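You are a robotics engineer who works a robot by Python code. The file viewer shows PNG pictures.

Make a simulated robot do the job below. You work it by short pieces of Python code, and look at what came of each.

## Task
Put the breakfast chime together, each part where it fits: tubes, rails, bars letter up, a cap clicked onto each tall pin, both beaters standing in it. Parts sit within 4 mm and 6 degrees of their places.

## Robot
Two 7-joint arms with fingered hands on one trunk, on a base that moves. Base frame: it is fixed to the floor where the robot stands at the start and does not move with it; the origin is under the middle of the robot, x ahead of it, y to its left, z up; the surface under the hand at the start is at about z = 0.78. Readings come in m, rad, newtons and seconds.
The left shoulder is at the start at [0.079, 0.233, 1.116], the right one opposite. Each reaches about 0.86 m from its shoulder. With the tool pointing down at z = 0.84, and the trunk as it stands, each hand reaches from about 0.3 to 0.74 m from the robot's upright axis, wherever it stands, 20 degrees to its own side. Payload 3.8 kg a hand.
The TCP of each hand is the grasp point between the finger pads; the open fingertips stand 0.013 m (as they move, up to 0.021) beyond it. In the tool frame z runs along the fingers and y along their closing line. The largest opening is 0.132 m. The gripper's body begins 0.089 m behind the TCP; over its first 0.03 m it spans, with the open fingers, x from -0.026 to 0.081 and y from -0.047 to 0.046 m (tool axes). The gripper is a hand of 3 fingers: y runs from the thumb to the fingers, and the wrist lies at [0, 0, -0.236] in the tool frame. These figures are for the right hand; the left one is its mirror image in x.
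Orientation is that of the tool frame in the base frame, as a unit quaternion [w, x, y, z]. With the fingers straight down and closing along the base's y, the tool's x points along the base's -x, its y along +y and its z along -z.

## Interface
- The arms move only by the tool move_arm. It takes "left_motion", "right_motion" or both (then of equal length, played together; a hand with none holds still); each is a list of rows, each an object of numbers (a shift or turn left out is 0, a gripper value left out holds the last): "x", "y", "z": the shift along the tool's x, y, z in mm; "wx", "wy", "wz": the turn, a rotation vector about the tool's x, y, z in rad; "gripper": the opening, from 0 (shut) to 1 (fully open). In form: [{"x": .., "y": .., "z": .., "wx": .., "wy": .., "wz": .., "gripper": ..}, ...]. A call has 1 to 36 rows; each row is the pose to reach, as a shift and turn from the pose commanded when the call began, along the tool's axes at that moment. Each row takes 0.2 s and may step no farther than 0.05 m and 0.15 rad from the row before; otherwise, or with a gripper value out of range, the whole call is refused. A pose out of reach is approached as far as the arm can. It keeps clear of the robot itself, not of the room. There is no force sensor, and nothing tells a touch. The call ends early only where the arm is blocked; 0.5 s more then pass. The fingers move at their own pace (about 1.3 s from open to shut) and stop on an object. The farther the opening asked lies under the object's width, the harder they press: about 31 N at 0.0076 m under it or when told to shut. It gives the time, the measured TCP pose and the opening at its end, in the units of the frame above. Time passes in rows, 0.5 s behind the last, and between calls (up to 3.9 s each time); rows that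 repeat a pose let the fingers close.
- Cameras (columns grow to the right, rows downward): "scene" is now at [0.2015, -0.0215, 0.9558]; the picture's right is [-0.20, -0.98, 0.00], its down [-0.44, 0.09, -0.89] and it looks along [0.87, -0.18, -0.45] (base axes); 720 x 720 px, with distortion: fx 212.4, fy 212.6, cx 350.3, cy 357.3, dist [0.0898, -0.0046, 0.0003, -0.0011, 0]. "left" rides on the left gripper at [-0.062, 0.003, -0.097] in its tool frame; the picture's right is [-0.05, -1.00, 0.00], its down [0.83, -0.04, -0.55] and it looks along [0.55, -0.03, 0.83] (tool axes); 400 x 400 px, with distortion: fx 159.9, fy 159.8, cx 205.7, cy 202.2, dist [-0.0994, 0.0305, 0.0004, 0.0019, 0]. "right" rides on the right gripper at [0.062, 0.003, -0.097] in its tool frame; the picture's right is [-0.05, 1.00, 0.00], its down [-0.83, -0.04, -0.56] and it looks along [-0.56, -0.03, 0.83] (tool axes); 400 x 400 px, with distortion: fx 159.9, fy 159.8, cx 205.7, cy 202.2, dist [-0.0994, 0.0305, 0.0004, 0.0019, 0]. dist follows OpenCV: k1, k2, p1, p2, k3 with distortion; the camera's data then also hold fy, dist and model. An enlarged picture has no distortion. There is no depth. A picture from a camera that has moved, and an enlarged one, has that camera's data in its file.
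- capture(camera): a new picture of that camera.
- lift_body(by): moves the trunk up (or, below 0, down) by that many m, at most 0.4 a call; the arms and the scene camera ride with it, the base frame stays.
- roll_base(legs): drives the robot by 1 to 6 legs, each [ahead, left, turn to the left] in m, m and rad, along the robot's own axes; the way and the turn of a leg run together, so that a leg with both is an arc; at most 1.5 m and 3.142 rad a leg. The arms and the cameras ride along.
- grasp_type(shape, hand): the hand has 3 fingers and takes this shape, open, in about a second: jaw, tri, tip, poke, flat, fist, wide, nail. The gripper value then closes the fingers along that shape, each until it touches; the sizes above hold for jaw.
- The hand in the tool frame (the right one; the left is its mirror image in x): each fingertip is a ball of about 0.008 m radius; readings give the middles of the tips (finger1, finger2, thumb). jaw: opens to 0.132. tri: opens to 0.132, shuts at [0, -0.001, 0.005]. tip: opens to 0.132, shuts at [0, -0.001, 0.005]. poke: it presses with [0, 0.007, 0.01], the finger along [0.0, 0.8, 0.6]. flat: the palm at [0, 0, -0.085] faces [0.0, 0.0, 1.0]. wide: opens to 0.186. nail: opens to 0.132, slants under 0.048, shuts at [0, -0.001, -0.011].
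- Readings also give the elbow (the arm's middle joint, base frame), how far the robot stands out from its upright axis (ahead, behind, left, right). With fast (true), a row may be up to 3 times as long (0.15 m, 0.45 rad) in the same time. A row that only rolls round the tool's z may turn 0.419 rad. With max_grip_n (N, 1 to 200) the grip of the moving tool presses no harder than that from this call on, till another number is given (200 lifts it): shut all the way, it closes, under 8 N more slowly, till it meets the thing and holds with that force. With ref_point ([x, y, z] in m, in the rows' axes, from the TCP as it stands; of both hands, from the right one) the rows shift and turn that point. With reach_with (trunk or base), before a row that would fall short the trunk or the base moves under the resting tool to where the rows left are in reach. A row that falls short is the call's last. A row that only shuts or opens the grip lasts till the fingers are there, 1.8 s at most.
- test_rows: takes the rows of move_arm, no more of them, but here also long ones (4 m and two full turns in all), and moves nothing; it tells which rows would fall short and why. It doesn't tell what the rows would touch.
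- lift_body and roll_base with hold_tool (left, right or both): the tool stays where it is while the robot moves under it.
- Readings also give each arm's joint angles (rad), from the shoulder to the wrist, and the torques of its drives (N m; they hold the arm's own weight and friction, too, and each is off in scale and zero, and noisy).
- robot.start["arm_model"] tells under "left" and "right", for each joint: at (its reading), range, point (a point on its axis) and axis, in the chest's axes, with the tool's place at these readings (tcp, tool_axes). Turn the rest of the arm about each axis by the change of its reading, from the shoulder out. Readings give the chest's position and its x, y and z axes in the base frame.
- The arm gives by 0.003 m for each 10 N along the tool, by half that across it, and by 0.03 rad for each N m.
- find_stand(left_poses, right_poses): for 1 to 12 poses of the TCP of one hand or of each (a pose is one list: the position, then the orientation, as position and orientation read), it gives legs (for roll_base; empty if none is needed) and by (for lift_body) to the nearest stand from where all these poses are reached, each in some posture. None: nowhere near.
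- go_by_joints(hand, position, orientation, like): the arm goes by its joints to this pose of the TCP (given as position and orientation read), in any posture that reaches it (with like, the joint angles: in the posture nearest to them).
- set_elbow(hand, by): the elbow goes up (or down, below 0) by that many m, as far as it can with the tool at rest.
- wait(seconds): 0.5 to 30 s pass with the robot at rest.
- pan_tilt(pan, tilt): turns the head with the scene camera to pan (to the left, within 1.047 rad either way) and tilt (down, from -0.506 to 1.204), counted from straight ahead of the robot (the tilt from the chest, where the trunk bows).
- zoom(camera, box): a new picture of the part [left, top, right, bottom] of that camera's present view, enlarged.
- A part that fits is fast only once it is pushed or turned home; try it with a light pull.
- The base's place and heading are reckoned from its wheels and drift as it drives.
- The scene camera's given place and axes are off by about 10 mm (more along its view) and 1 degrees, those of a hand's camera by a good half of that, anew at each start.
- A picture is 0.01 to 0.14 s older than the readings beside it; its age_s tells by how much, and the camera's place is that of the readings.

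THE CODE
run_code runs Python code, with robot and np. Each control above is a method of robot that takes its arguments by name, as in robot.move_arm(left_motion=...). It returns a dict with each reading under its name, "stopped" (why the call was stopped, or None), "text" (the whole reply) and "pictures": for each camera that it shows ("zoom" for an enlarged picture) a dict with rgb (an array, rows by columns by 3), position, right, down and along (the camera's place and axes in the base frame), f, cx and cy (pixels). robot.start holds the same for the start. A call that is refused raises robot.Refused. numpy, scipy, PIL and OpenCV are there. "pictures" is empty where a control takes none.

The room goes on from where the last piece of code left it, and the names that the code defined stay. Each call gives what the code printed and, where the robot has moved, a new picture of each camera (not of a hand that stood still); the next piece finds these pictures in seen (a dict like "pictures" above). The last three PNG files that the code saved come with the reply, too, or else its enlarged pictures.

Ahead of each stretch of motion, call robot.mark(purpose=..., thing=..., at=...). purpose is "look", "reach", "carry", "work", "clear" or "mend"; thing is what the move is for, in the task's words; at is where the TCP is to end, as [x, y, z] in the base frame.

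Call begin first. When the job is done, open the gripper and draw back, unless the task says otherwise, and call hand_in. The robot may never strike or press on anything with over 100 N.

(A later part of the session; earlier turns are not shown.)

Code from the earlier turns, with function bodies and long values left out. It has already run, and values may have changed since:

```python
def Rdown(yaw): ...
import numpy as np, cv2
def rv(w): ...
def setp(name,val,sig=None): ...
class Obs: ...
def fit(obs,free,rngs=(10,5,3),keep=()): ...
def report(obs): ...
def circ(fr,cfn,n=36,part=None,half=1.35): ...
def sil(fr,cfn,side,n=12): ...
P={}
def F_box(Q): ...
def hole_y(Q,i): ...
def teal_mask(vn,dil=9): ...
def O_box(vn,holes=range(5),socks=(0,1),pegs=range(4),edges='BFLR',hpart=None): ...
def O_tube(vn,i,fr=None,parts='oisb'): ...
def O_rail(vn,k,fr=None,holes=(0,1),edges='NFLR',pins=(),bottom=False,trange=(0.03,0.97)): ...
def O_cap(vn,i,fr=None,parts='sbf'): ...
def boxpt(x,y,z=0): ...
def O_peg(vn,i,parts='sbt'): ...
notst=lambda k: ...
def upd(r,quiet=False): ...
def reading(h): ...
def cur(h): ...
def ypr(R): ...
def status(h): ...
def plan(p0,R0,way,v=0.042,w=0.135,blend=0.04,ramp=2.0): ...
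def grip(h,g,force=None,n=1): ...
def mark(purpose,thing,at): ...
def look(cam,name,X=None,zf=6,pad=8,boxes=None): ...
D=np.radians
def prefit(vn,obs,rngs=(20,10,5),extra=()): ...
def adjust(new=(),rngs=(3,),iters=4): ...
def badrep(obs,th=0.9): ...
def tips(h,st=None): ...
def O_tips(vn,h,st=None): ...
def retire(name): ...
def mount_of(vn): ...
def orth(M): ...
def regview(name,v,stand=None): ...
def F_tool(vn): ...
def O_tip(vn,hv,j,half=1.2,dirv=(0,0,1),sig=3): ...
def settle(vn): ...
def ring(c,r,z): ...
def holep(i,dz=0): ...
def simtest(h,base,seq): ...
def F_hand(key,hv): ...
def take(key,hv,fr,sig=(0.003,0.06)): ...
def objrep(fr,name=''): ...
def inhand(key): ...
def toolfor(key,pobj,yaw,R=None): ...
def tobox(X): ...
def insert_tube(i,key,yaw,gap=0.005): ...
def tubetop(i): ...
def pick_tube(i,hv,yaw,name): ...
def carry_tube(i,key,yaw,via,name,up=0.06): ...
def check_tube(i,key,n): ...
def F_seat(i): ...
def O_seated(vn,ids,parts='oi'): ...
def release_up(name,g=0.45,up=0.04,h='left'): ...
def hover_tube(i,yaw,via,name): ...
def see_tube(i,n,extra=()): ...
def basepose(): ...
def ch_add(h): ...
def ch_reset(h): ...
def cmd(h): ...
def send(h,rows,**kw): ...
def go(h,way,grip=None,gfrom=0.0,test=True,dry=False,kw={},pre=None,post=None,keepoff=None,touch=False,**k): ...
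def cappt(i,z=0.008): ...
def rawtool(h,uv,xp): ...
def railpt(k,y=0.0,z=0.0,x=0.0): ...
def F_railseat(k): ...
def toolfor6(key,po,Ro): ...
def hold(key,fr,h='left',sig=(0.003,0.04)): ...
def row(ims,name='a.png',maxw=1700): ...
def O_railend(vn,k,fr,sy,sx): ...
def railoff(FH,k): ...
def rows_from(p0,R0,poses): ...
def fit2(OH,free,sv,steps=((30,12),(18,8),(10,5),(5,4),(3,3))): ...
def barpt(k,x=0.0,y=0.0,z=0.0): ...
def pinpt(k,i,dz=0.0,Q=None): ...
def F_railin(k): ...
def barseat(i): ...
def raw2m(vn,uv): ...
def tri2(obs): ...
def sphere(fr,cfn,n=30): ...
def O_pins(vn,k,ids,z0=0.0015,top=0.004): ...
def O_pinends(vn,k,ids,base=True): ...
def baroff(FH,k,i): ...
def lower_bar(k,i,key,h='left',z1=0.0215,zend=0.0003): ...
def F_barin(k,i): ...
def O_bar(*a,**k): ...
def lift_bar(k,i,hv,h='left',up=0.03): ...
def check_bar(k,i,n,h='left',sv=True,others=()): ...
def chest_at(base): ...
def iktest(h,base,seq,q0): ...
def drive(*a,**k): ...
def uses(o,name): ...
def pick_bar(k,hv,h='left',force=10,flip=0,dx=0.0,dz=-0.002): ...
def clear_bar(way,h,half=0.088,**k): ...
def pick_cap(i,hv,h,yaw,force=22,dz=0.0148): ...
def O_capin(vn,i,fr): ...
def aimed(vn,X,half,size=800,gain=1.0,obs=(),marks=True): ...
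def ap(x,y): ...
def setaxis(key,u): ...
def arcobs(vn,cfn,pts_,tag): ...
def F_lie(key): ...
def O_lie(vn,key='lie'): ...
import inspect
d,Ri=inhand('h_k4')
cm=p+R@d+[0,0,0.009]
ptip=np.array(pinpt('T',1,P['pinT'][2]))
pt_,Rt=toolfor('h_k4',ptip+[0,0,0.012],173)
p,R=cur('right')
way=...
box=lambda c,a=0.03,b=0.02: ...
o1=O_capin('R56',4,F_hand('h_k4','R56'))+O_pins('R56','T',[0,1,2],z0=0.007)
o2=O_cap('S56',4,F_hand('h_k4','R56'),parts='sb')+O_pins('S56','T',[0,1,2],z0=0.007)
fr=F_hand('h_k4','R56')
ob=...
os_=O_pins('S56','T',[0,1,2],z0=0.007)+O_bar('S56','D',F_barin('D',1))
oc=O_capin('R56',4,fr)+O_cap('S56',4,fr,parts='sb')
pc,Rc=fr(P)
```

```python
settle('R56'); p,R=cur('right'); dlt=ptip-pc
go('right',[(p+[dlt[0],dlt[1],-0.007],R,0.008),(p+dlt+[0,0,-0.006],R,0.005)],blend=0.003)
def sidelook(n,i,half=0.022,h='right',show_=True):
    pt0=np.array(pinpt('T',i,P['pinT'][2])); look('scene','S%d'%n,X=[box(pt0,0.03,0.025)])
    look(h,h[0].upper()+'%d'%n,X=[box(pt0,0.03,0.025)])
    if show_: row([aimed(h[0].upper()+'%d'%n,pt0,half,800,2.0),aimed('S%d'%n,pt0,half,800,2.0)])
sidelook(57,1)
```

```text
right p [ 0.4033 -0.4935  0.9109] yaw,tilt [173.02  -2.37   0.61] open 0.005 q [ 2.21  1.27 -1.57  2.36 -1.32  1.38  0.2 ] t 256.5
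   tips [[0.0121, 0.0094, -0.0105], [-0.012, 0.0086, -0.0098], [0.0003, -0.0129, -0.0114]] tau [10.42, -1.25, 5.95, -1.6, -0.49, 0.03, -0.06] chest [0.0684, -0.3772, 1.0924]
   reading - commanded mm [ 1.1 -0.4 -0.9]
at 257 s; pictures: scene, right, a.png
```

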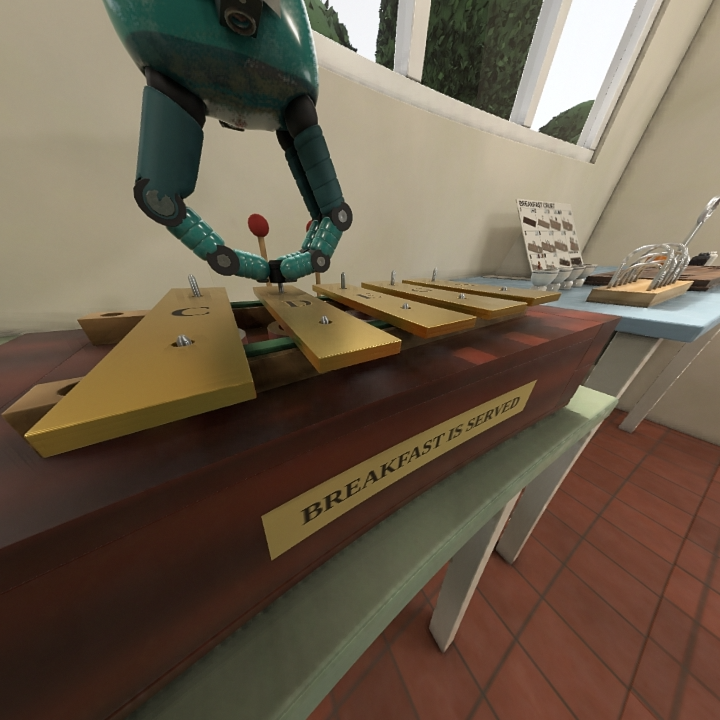

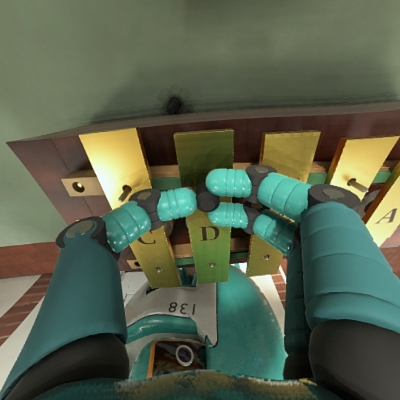

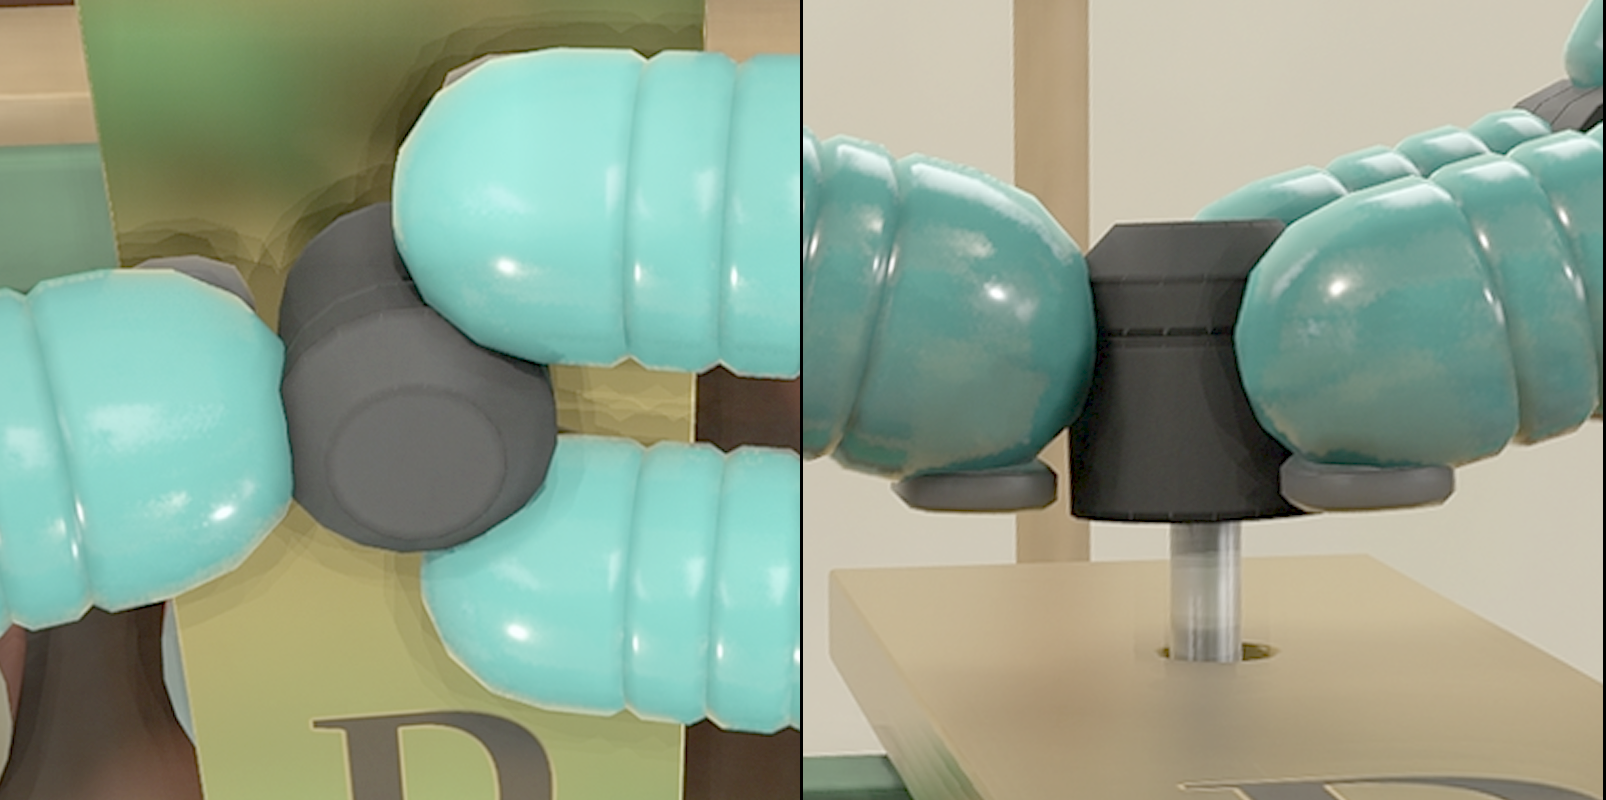

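```python
p,R=cur('right'); mark('work','cap',p+[0,0,-0.005])
go('right',[(p+[0,0,-0.005],R,0.002)],touch=True)
sidelook(58,1)
```

```text
right p [ 0.4025 -0.4929  0.9095] yaw,tilt [172.9   -2.37   0.61] open 0.0051 q [ 2.2   1.26 -1.57  2.36 -1.34  1.37  0.2 ] t 257.6
   tips [[0.0121, 0.0094, -0.0105], [-0.012, 0.0086, -0.0098], [0.0003, -0.0129, -0.0114]] tau [10.09, -1.41, 5.56, -1.47, -0.41, 0.07, -0.1] chest [0.0682, -0.3772, 1.0925]
   reading - commanded mm [0.3 0.2 2.7]
at 258 s; pictures: scene, right, a.png
```

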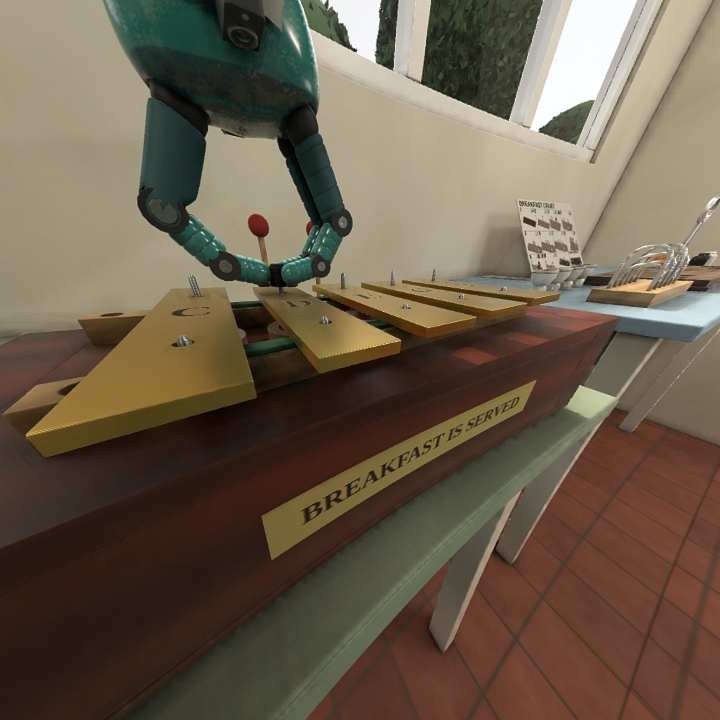

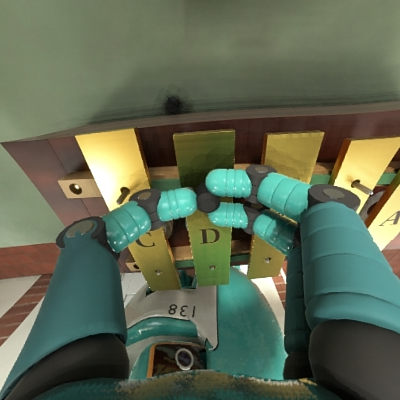

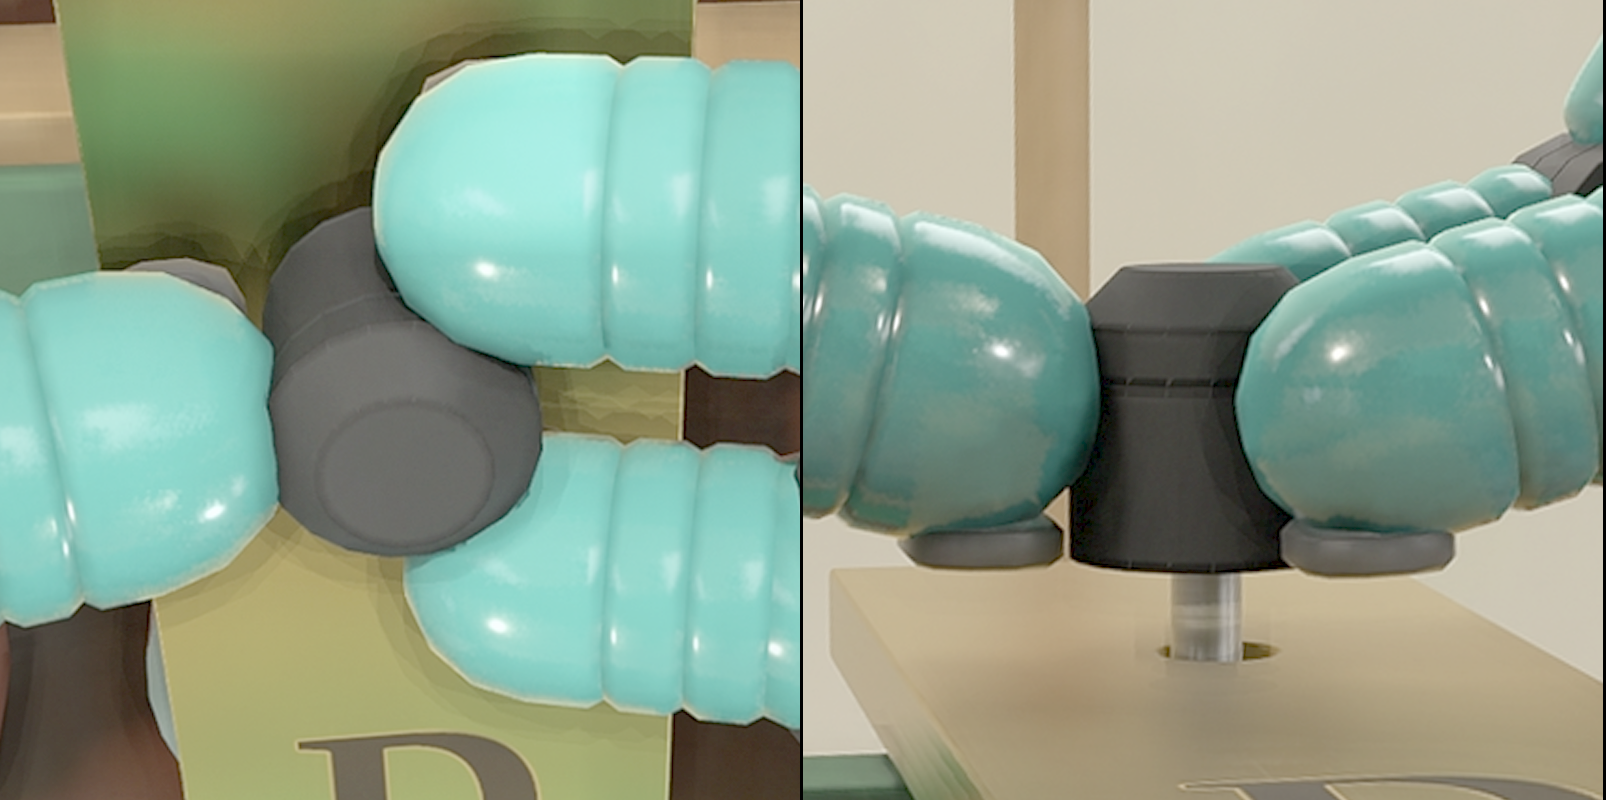

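```python
def capheight(vn,i,guess=0.009,show_=False,parts='sbt'):
    """depth of the cap's bottom under the pin tip, from a scene view; the bar and pin fix the view"""
    k='CDEGA'[i]; pt0=np.array(pinpt('T',i,P['pinT'][2]))
    key='on%d'%i; setp(key,np.array([0,0,-guess,0,0,0.]),[0.0004,0.0004,0.005,0.02,0.02,0.001])
    fr=lambda Q:(np.array(pinpt('T',i,Q['pinT'][2]))+Q[key][:3],rv(Q[key][3:]))
    ob=O_bar(vn,k,F_barin(k,i)); fit(ob,['v_'+vn],(8,4,3))
    oc=O_cap(vn,i,fr,parts=parts); fit(oc,[key],(12,6,3))
    print(vn,'cap on pin',i,'offset mm',(P[key][:3]*1000).round(2),'tilt deg',np.degrees(P[key][3:5]).round(1))
    return ob+oc
o7=capheight('S57',1,0.006); o8=capheight('S58',1,0.0087)
row([aimed('S57',ptip,0.022,800,2.0,obs=o7),aimed('S58',ptip,0.022,800,2.0,obs=o8)])
```

```text
S57 cap on pin 1 offset mm [ 0.11 -0.13 -6.3 ] tilt deg [-0.9  2.1]
S58 cap on pin 1 offset mm [-0.15 -0.12 -8.77] tilt deg [ 0.5 -0.2]
at 258 s; pictures: a.png
```

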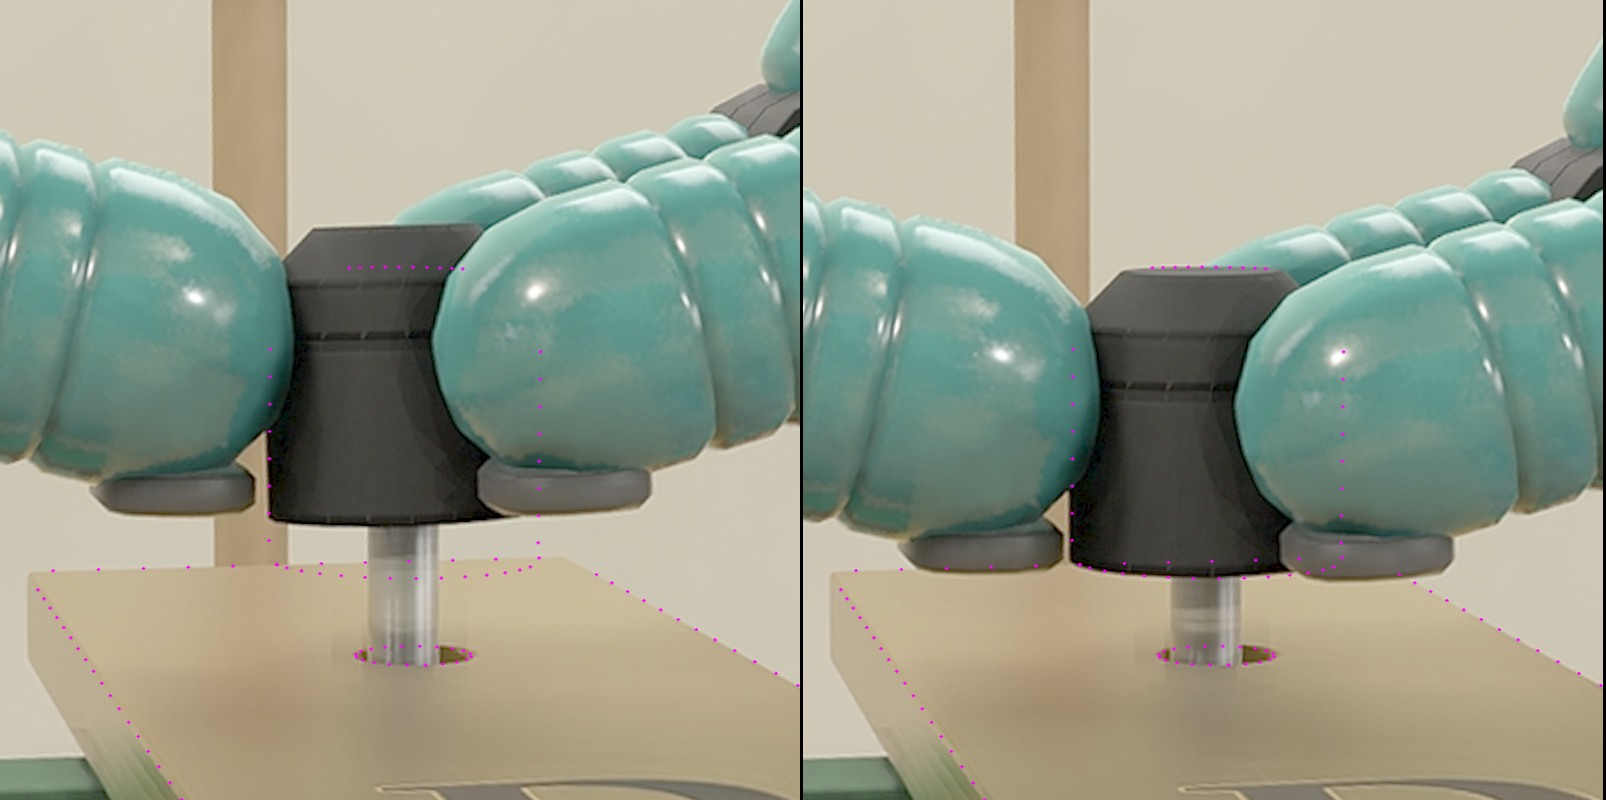

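```python
p,R=cur('right')
go('right',[(p+[0,0,-0.003],R,0.002)],touch=True)
sidelook(59,1,show_=False); o9=capheight('S59',1,0.0095)
row([aimed('R59',ptip,0.022,800,2.0),aimed('S59',ptip,0.022,800,2.0,obs=o9)])
```

```text
right p [ 0.4026 -0.4925  0.9064] yaw,tilt [173.02  -2.38   0.49] open 0.0052 q [ 2.19  1.26 -1.57  2.36 -1.34  1.37  0.21] t 258.3
   tips [[0.0124, 0.0085, -0.0128], [-0.012, 0.0086, -0.0098], [0.0006, -0.0126, -0.0134]] tau [9.54, -1.47, 4.74, -1.1, -0.35, 0.01, -0.09] chest [0.068, -0.3772, 1.0925]
   reading - commanded mm [0.4 0.6 2.6]
S59 cap on pin 1 offset mm [-0.01  0.02 -8.87] tilt deg [ 0.2 -0. ]
at 258 s; pictures: scene, a.png
```

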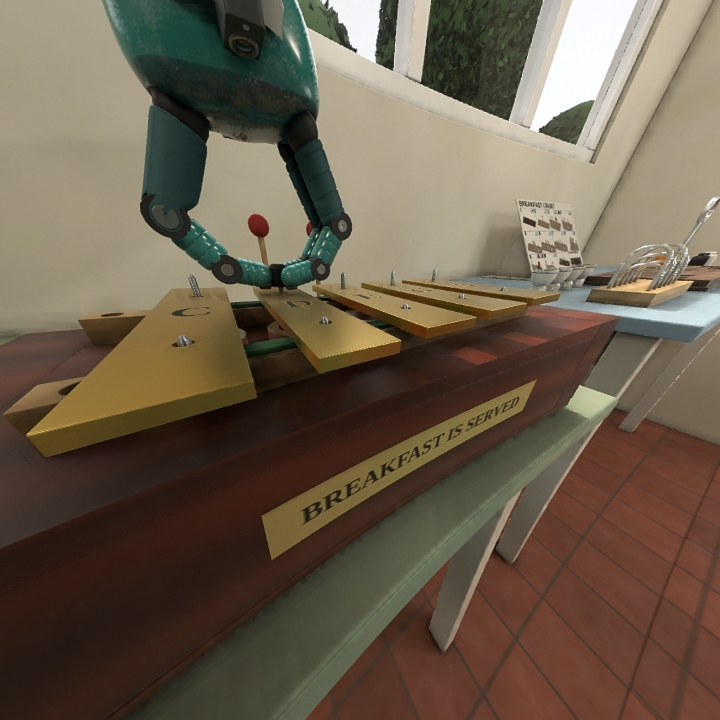

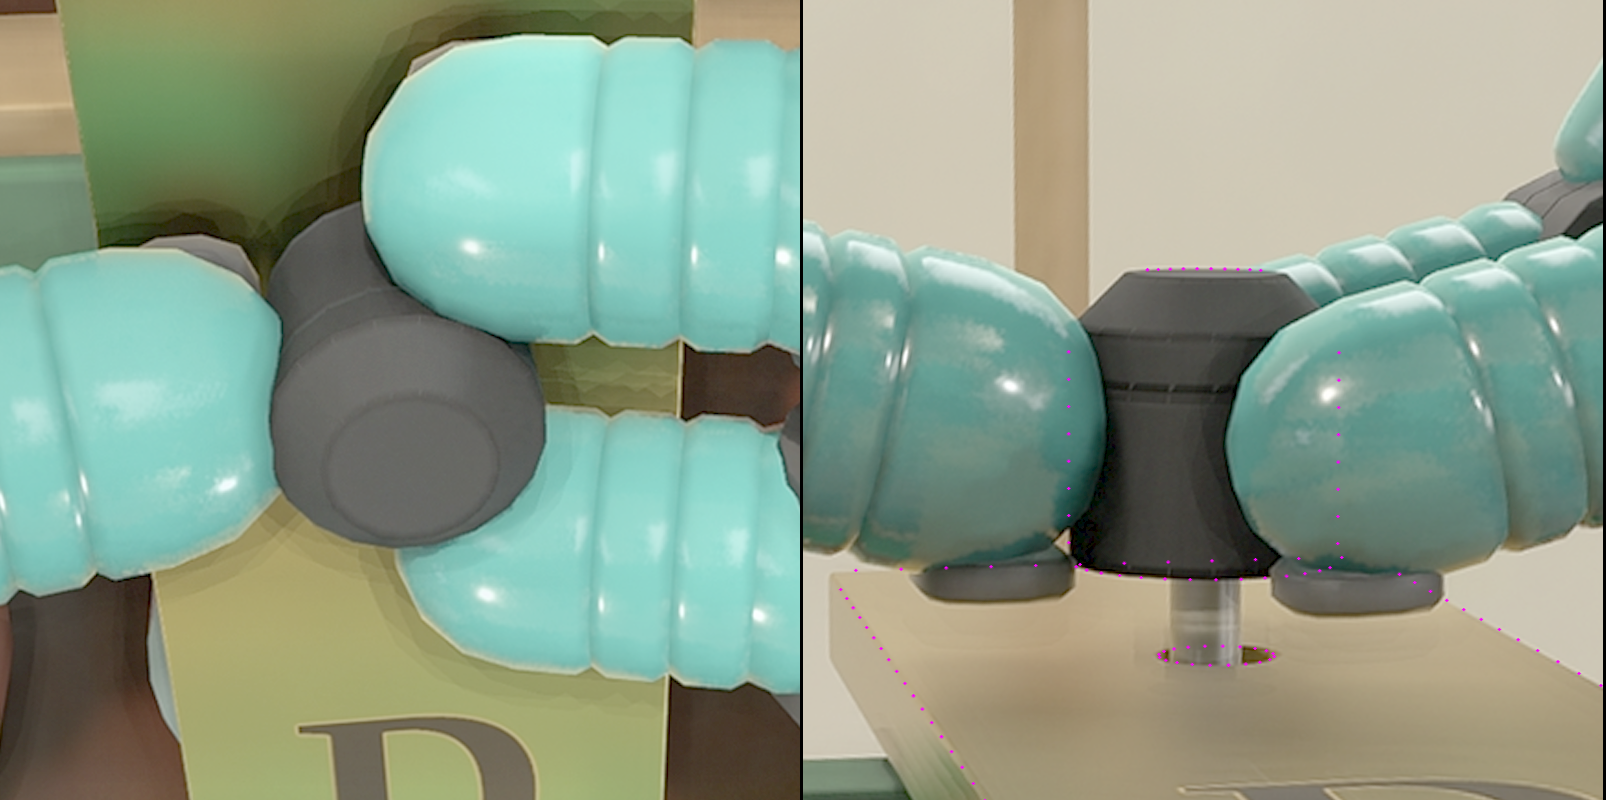

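```python
p,R=cur('right')
go('right',[(p+[0,0,0.005],R,0.002)],touch=True)
sidelook(60,1,show_=False); o9=capheight('S60',1,0.0085)
row([aimed('R60',ptip,0.022,800,2.0),aimed('S60',ptip,0.022,800,2.0,obs=o9)])
```

```text
right p [ 0.4018 -0.4943  0.9094] yaw,tilt [173.02  -2.37   0.61] open 0.0049 q [ 2.2   1.26 -1.57  2.36 -1.33  1.38  0.21] t 259.7
   tips [[0.0125, 0.0088, -0.0106], [-0.012, 0.0086, -0.0098], [0.0002, -0.0125, -0.0126]] tau [11.12, -0.6, 6.1, -1.49, -0.3, 0.14, -0.09] chest [0.0683, -0.3772, 1.0924]
   reading - commanded mm [-0.4 -1.2  0.6]
S60 cap on pin 1 offset mm [-0.49 -0.39 -7.04] tilt deg [-0.7 -3.7]
at 260 s; pictures: scene, right, a.png
```

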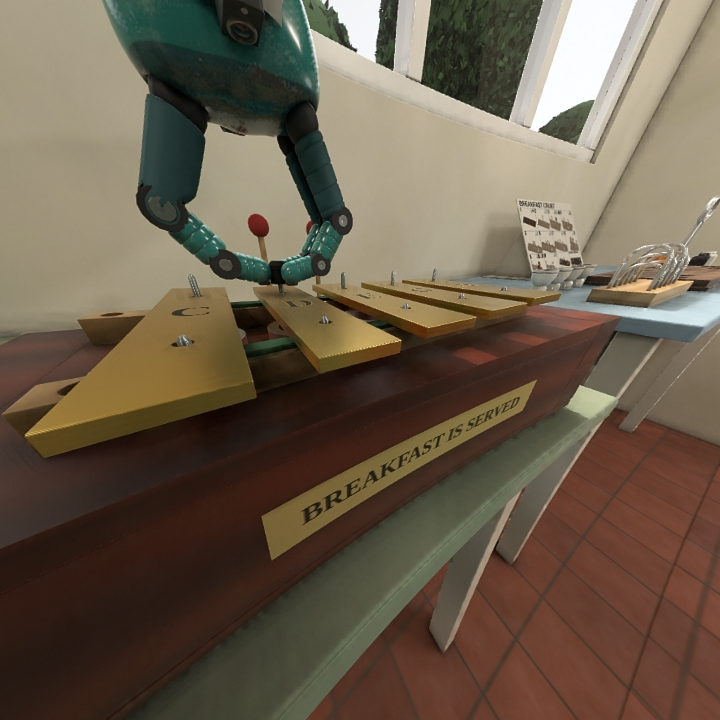

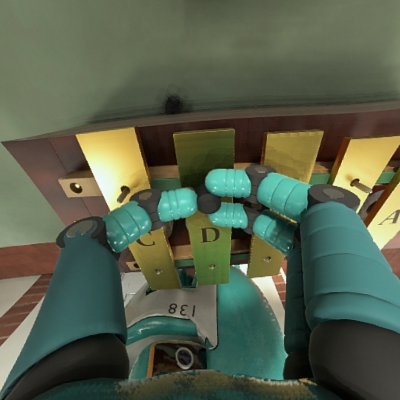

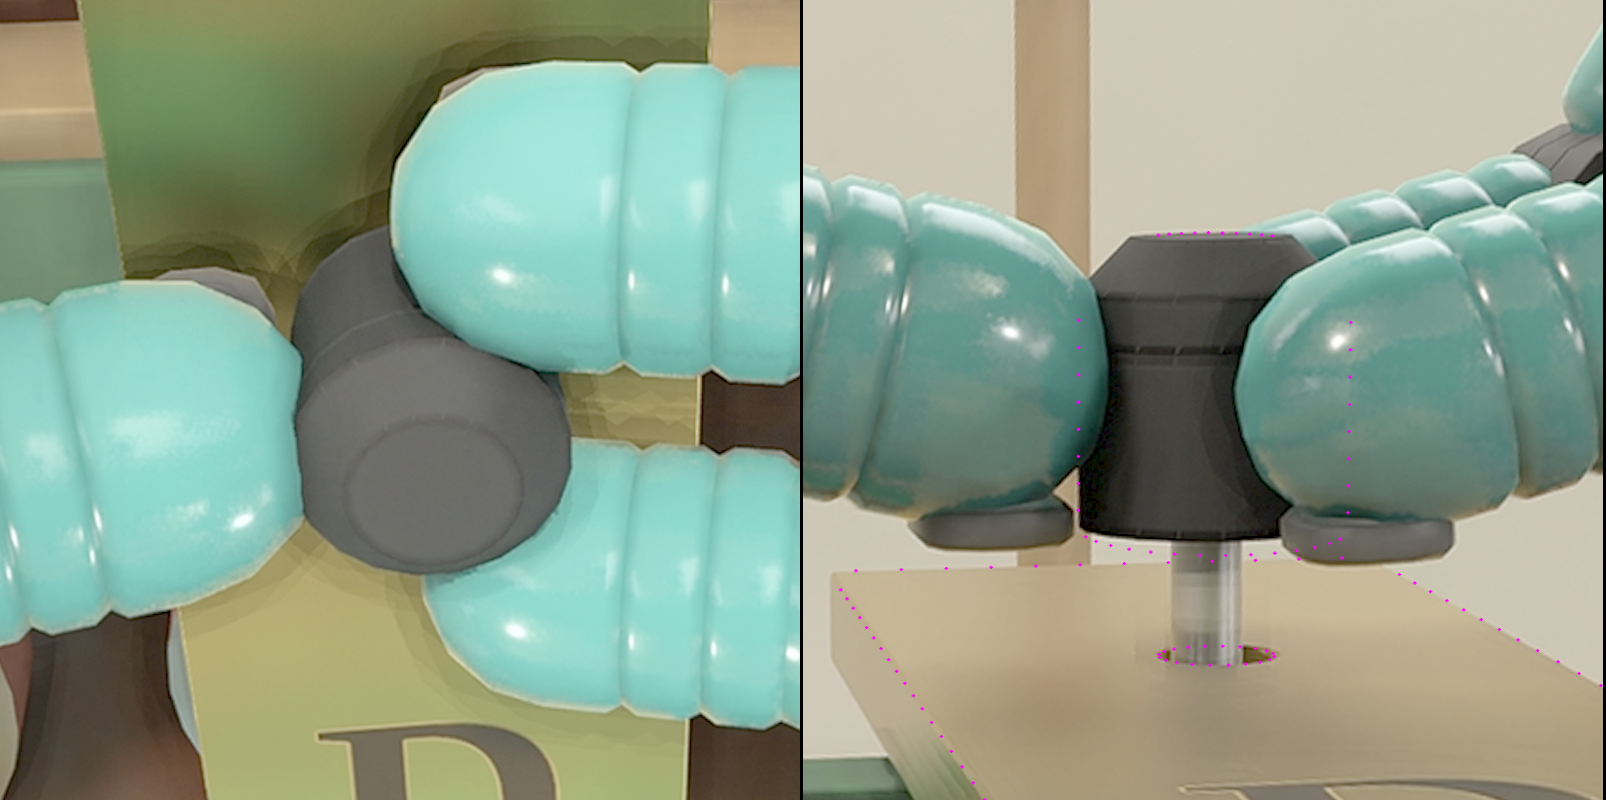

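```python
p,R=cur('right'); mark('work','cap',p+[0,0,-0.003])
go('right',[(p+[0.0002,0.0002,0.0095],R,0.006)])
look('scene','S61',X=[box(ptip,0.03,0.025)]); o9=capheight('S61',1,-0.002)
row([aimed('S61',ptip,0.022,800,2.0,obs=o9)])
```

```text
right p [ 0.4014 -0.4924  0.9181] yaw,tilt [172.9   -2.37   0.61] open 0.004 q [ 2.22  1.27 -1.55  2.36 -1.3   1.4   0.2 ] t 260.9
   tips [[0.0125, 0.0088, -0.0106], [-0.0113, 0.0084, -0.0106], [0.0001, -0.0124, -0.0124]] tau [10.84, -0.84, 6.07, -1.43, -0.34, 0.13, -0.07] chest [0.0684, -0.3772, 1.0924]
   reading - commanded mm [-1.   0.5 -0.2]
S61 cap on pin 1 offset mm [-0.43 -0.85  2.28] tilt deg [-2.  -0.2]
at 261 s; pictures: scene, right, a.png
```

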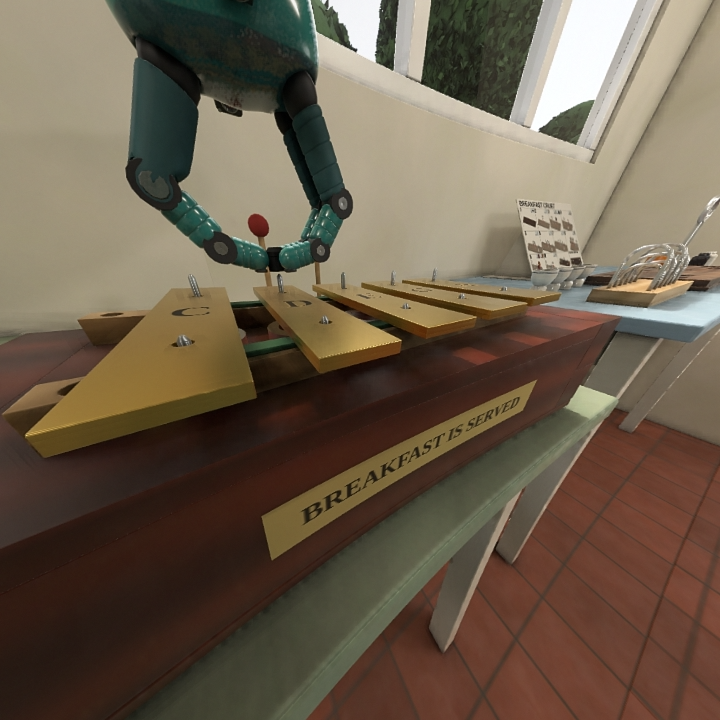

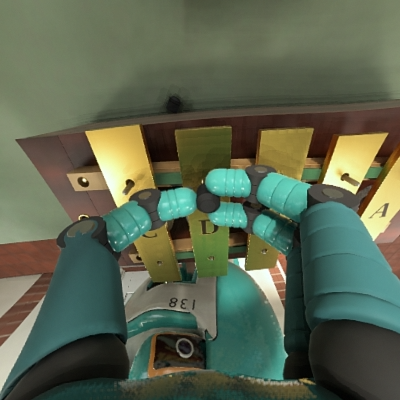

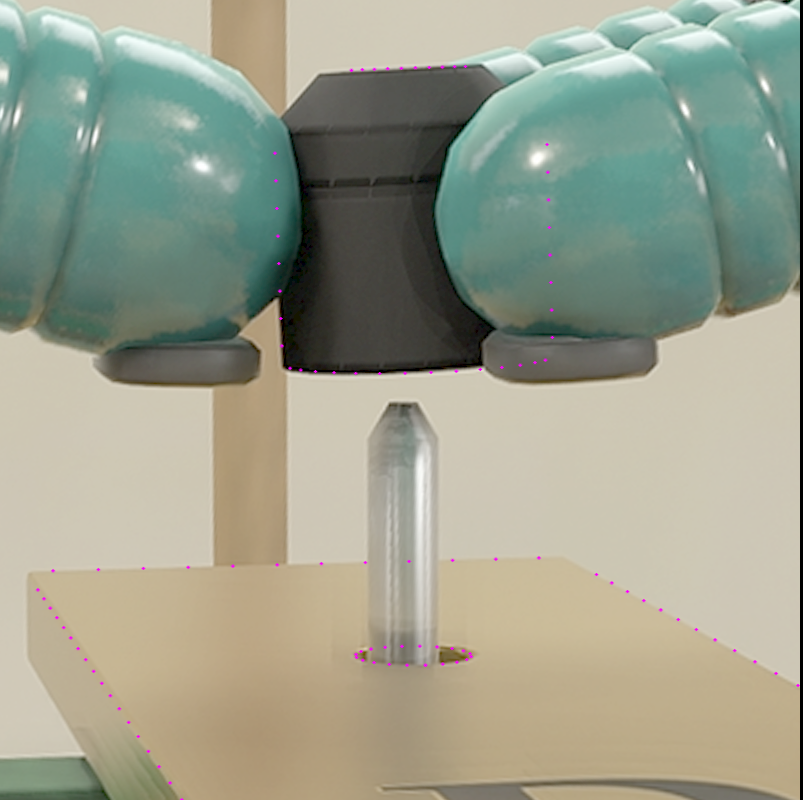

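```python
p,R=cur('right')
go('right',[(p+[0.0003,0.0006,-0.002],R,0.004),(p+[0.0003,0.0006,-0.0132],R,0.005)],blend=0.001,touch=True)
look('scene','S62',X=[box(ptip,0.03,0.025)]); o9=capheight('S62',1,0.0088); im1=aimed('S62',ptip,0.03,800,2.0,obs=o9)
assert P['on1'][2]<-0.008
p,R=cur('right'); pc_,Rc_=cmd('right'); print('cmd',pc_)
sh=R[:,1]*np.array([1,1,0])*0.0158
mark('work','cap',p+sh+[0,0,0.016])
go('right',[(p+[0,0,0.022],R,0.012),(p+sh+[0,0,0.022],R,0.012)],pre=0.014/0.132,blend=0.003)
sidelook(63,1,show_=False); o9=capheight('S63',1,0.0088)
row([im1,aimed('S63',ptip+[0,0,0.005],0.03,800,2.0,obs=o9)])
```

```text
right p [ 0.4035 -0.4935  0.9068] yaw,tilt [172.9   -2.37   0.61] open 0.0044 q [ 2.19  1.26 -1.56  2.36 -1.34  1.38  0.21] t 262.2
   tips [[0.0125, 0.0088, -0.0106], [-0.0121, 0.0084, -0.011], [0.0001, -0.0124, -0.0124]] tau [9.8, -1.54, 5.3, -1.08, -0.48, -0.16, -0.06] chest [0.0681, -0.3773, 1.0925]
   reading - commanded mm [ 0.8 -1.2  1.7]
S62 cap on pin 1 offset mm [-0.11 -0.19 -8.85] tilt deg [-0.2 -0.1]
cmd [ 0.4026 -0.4923  0.9051]
right p [ 0.4011 -0.5088  0.9265] yaw,tilt [173.02  -2.37   0.61] open 0.0152 q [ 2.21  1.33 -1.54  2.38 -1.29  1.4   0.16] t 264.5
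   tips [[0.0121, 0.0158, -0.0109], [-0.0115, 0.0152, -0.0112], [0.0, -0.0161, -0.0126]] tau [10.9, -0.86, 6.44, -1.37, -0.26, 0.18, -0.03] chest [0.0668, -0.3774, 1.0957]
   reading - commanded mm [ 0.3 -0.8 -0.5]
S63 cap on pin 1 offset mm [ 0.09  0.09 -8.7 ] tilt deg [-0.  -0.1]
at 264 s; pictures: scene, right, a.png
```

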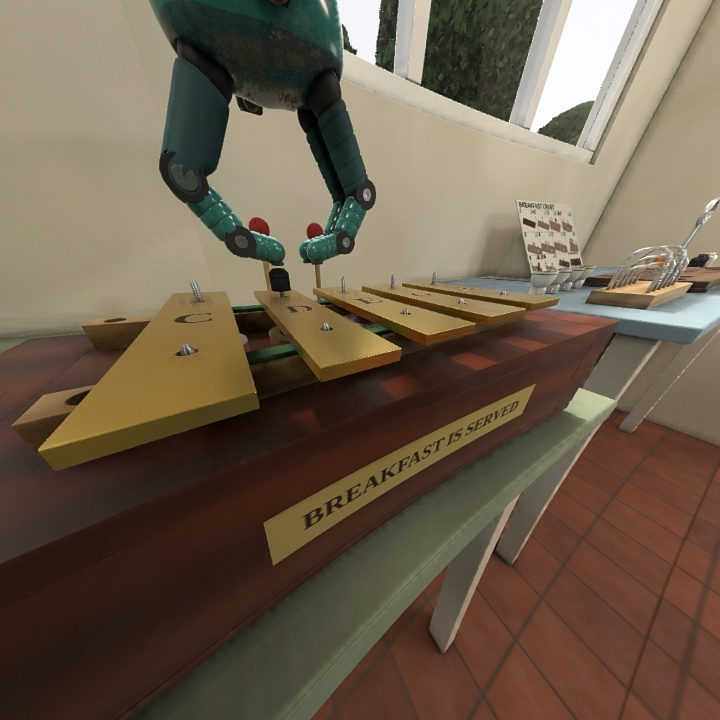

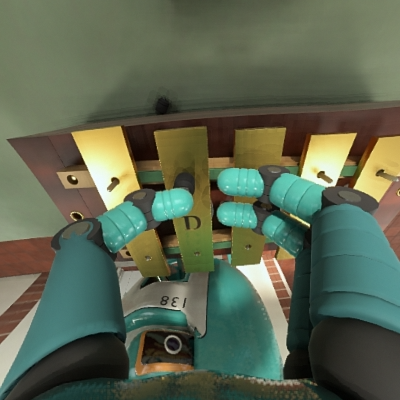

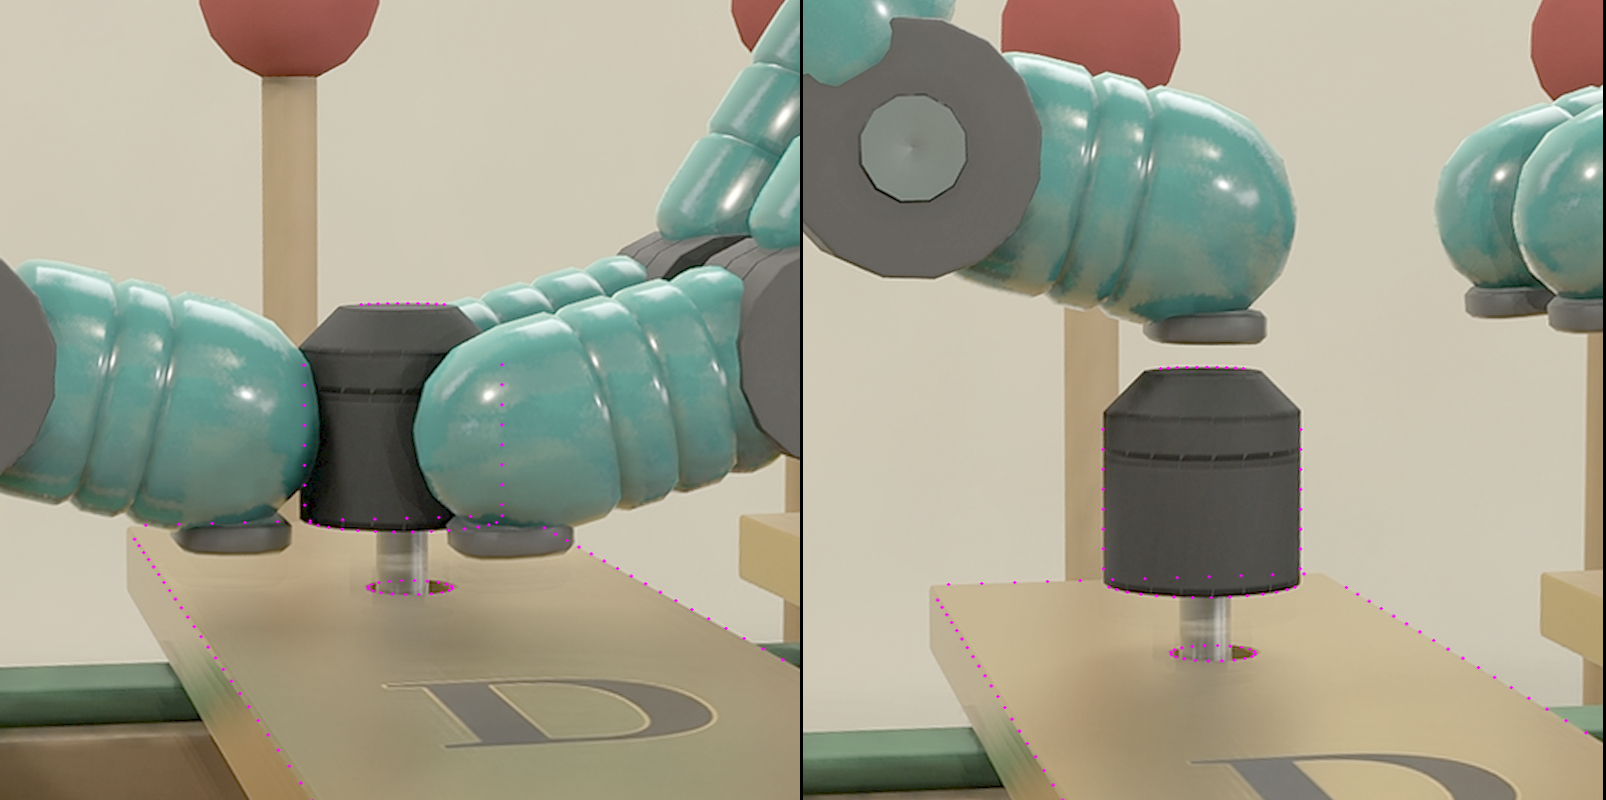

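```python
p,R=cur('right')
go('right',[(p+[0,0,-0.0105],R,0.003)],touch=True,kw=dict(max_grip_n=60))
sidelook(64,1,show_=False); o9=capheight('S64',1,0.0105,parts='sb')
row([aimed('R64',ptip,0.03,800,2.0),aimed('S64',ptip+[0,0,0.005],0.03,800,2.0,obs=o9)])
```

```text
right p [ 0.4    -0.5068  0.9213] yaw,tilt [173.02  -1.93   0.35] open 0.0152 q [ 2.19  1.33 -1.55  2.38 -1.31  1.39  0.16] t 266.1
   tips [[0.0121, 0.0158, -0.0109], [-0.0115, 0.0152, -0.0112], [-0.0005, -0.0143, -0.0129]] tau [7.36, -1.14, 2.71, -1.0, -0.55, 0.7, -0.11] chest [0.0652, -0.3773, 1.096]
   reading - commanded mm [-0.8  1.2  4.8]
S64 cap on pin 1 offset mm [-0.03 -0.12 -9.98] tilt deg [ 0.  -0.1]
at 266 s; pictures: scene, right, a.png
```

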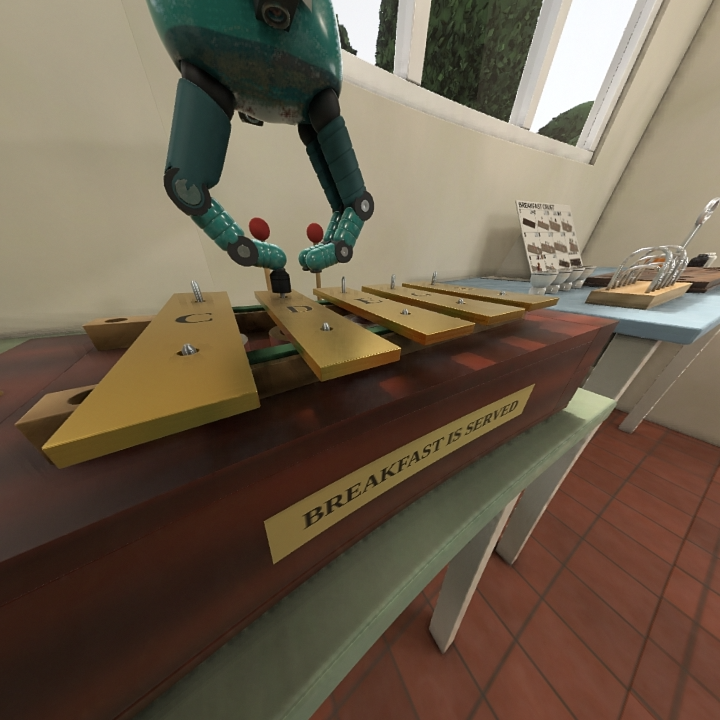

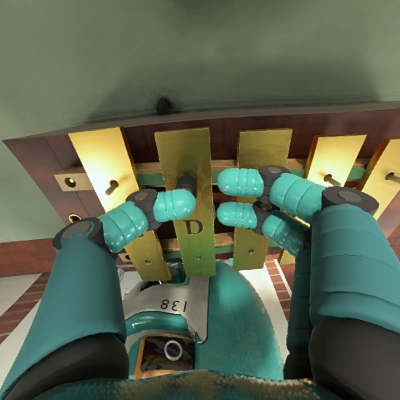

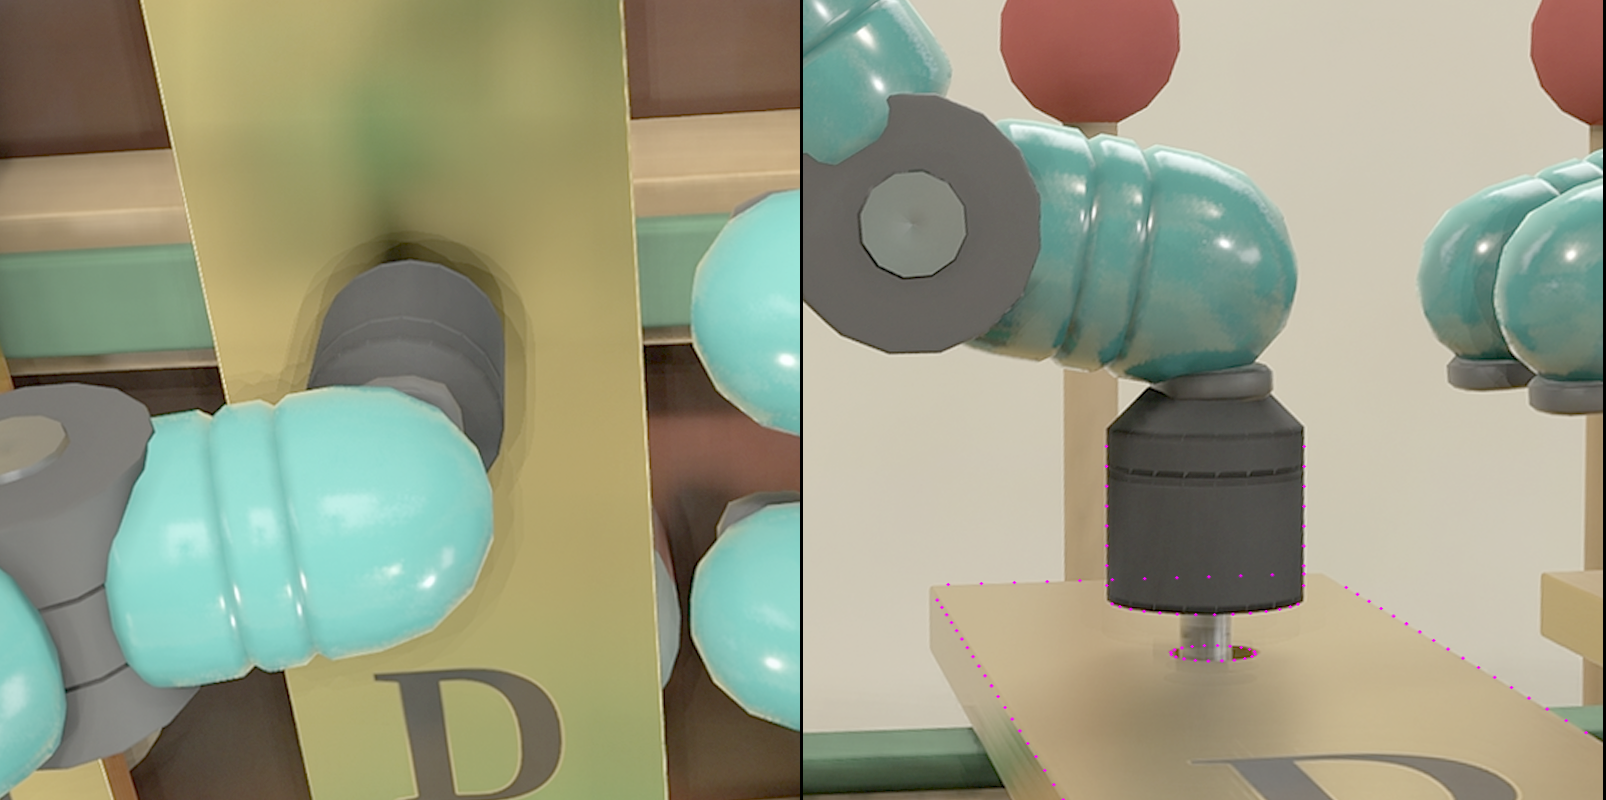

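```python
pc_,Rc_=cmd('right'); hov=pc_+[0,0,0.0105]
mark('work','cap',hov-sh+[0,0,-0.0185])
go('right',[(hov+[0,0,0.0005],Rc_,0.012),(hov-sh+[0,0,0.0005],Rc_,0.012),(hov-sh+[0,0,-0.0185],Rc_,0.01)],keepoff=False,blend=0.003)
look('scene','S65',X=[box(ptip,0.03,0.025)]); o9=capheight('S65',1,0.01); im1=aimed('S65',ptip,0.03,800,2.0,obs=o9)
grip('right',0.004/0.132,force=5)
look('scene','S66',X=[box(ptip,0.03,0.025)]); o9=capheight('S66',1,0.01)
p,R=cur('right'); go('right',[(p+[0,0,0.0018],R,0.002)],touch=True)
look('scene','S67',X=[box(ptip,0.03,0.025)]); o9=capheight('S67',1,0.01)
row([aimed('S66',ptip,0.025,800,2.0,obs=o9),aimed('S67',ptip,0.025,800,2.0,obs=o9)])
```

```text
right p [ 0.4021 -0.4925  0.9082] yaw,tilt [172.9   -2.37   0.61] open 0.0147 q [ 2.17  1.26 -1.55  2.36 -1.35  1.38  0.21] t 267.7
   tips [[0.0121, 0.0158, -0.0109], [-0.0115, 0.0152, -0.0112], [-0.0001, -0.0149, -0.0123]] tau [10.53, -0.95, 5.8, -0.96, -0.37, 0.07, -0.04] chest [0.0666, -0.3776, 1.096]
   reading - commanded mm [-0.7 -0.1 -0.3]
S65 cap on pin 1 offset mm [-0.03 -0.08 -9.92] tilt deg [-0.1 -0.3]
right p [ 0.4019 -0.4921  0.9083] yaw,tilt [172.9   -2.37   0.61] open 0.0077 q [ 2.17  1.26 -1.55  2.36 -1.35  1.38  0.21] t 268.8
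   tips [[0.0112, 0.0115, -0.0107], [-0.0119, 0.0118, -0.0117], [0.0006, -0.012, -0.0129]] tau [11.12, -0.92, 5.79, -1.31, -0.27, 0.35, -0.09] chest [0.0667, -0.3775, 1.096]
S66 cap on pin 1 offset mm [  0.07  -0.11 -10.07] tilt deg [0.6 0.7]
right p [ 0.4033 -0.4921  0.9099] yaw,tilt [172.9   -2.37   0.61] open 0.0065 q [ 2.17  1.26 -1.55  2.35 -1.34  1.38  0.21] t 269.4
   tips [[0.0112, 0.0115, -0.0107], [-0.0119, 0.0118, -0.0117], [0.0002, -0.0121, -0.0119]] tau [11.75, -0.31, 6.65, -1.42, -0.23, 0.34, -0.11] chest [0.0668, -0.3776, 1.096]
   reading - commanded mm [ 0.5  0.3 -0.4]
S67 cap on pin 1 offset mm [  0.25  -0.2  -10.37] tilt deg [1.  2.7]
at 269 s; pictures: scene, right, a.png
```

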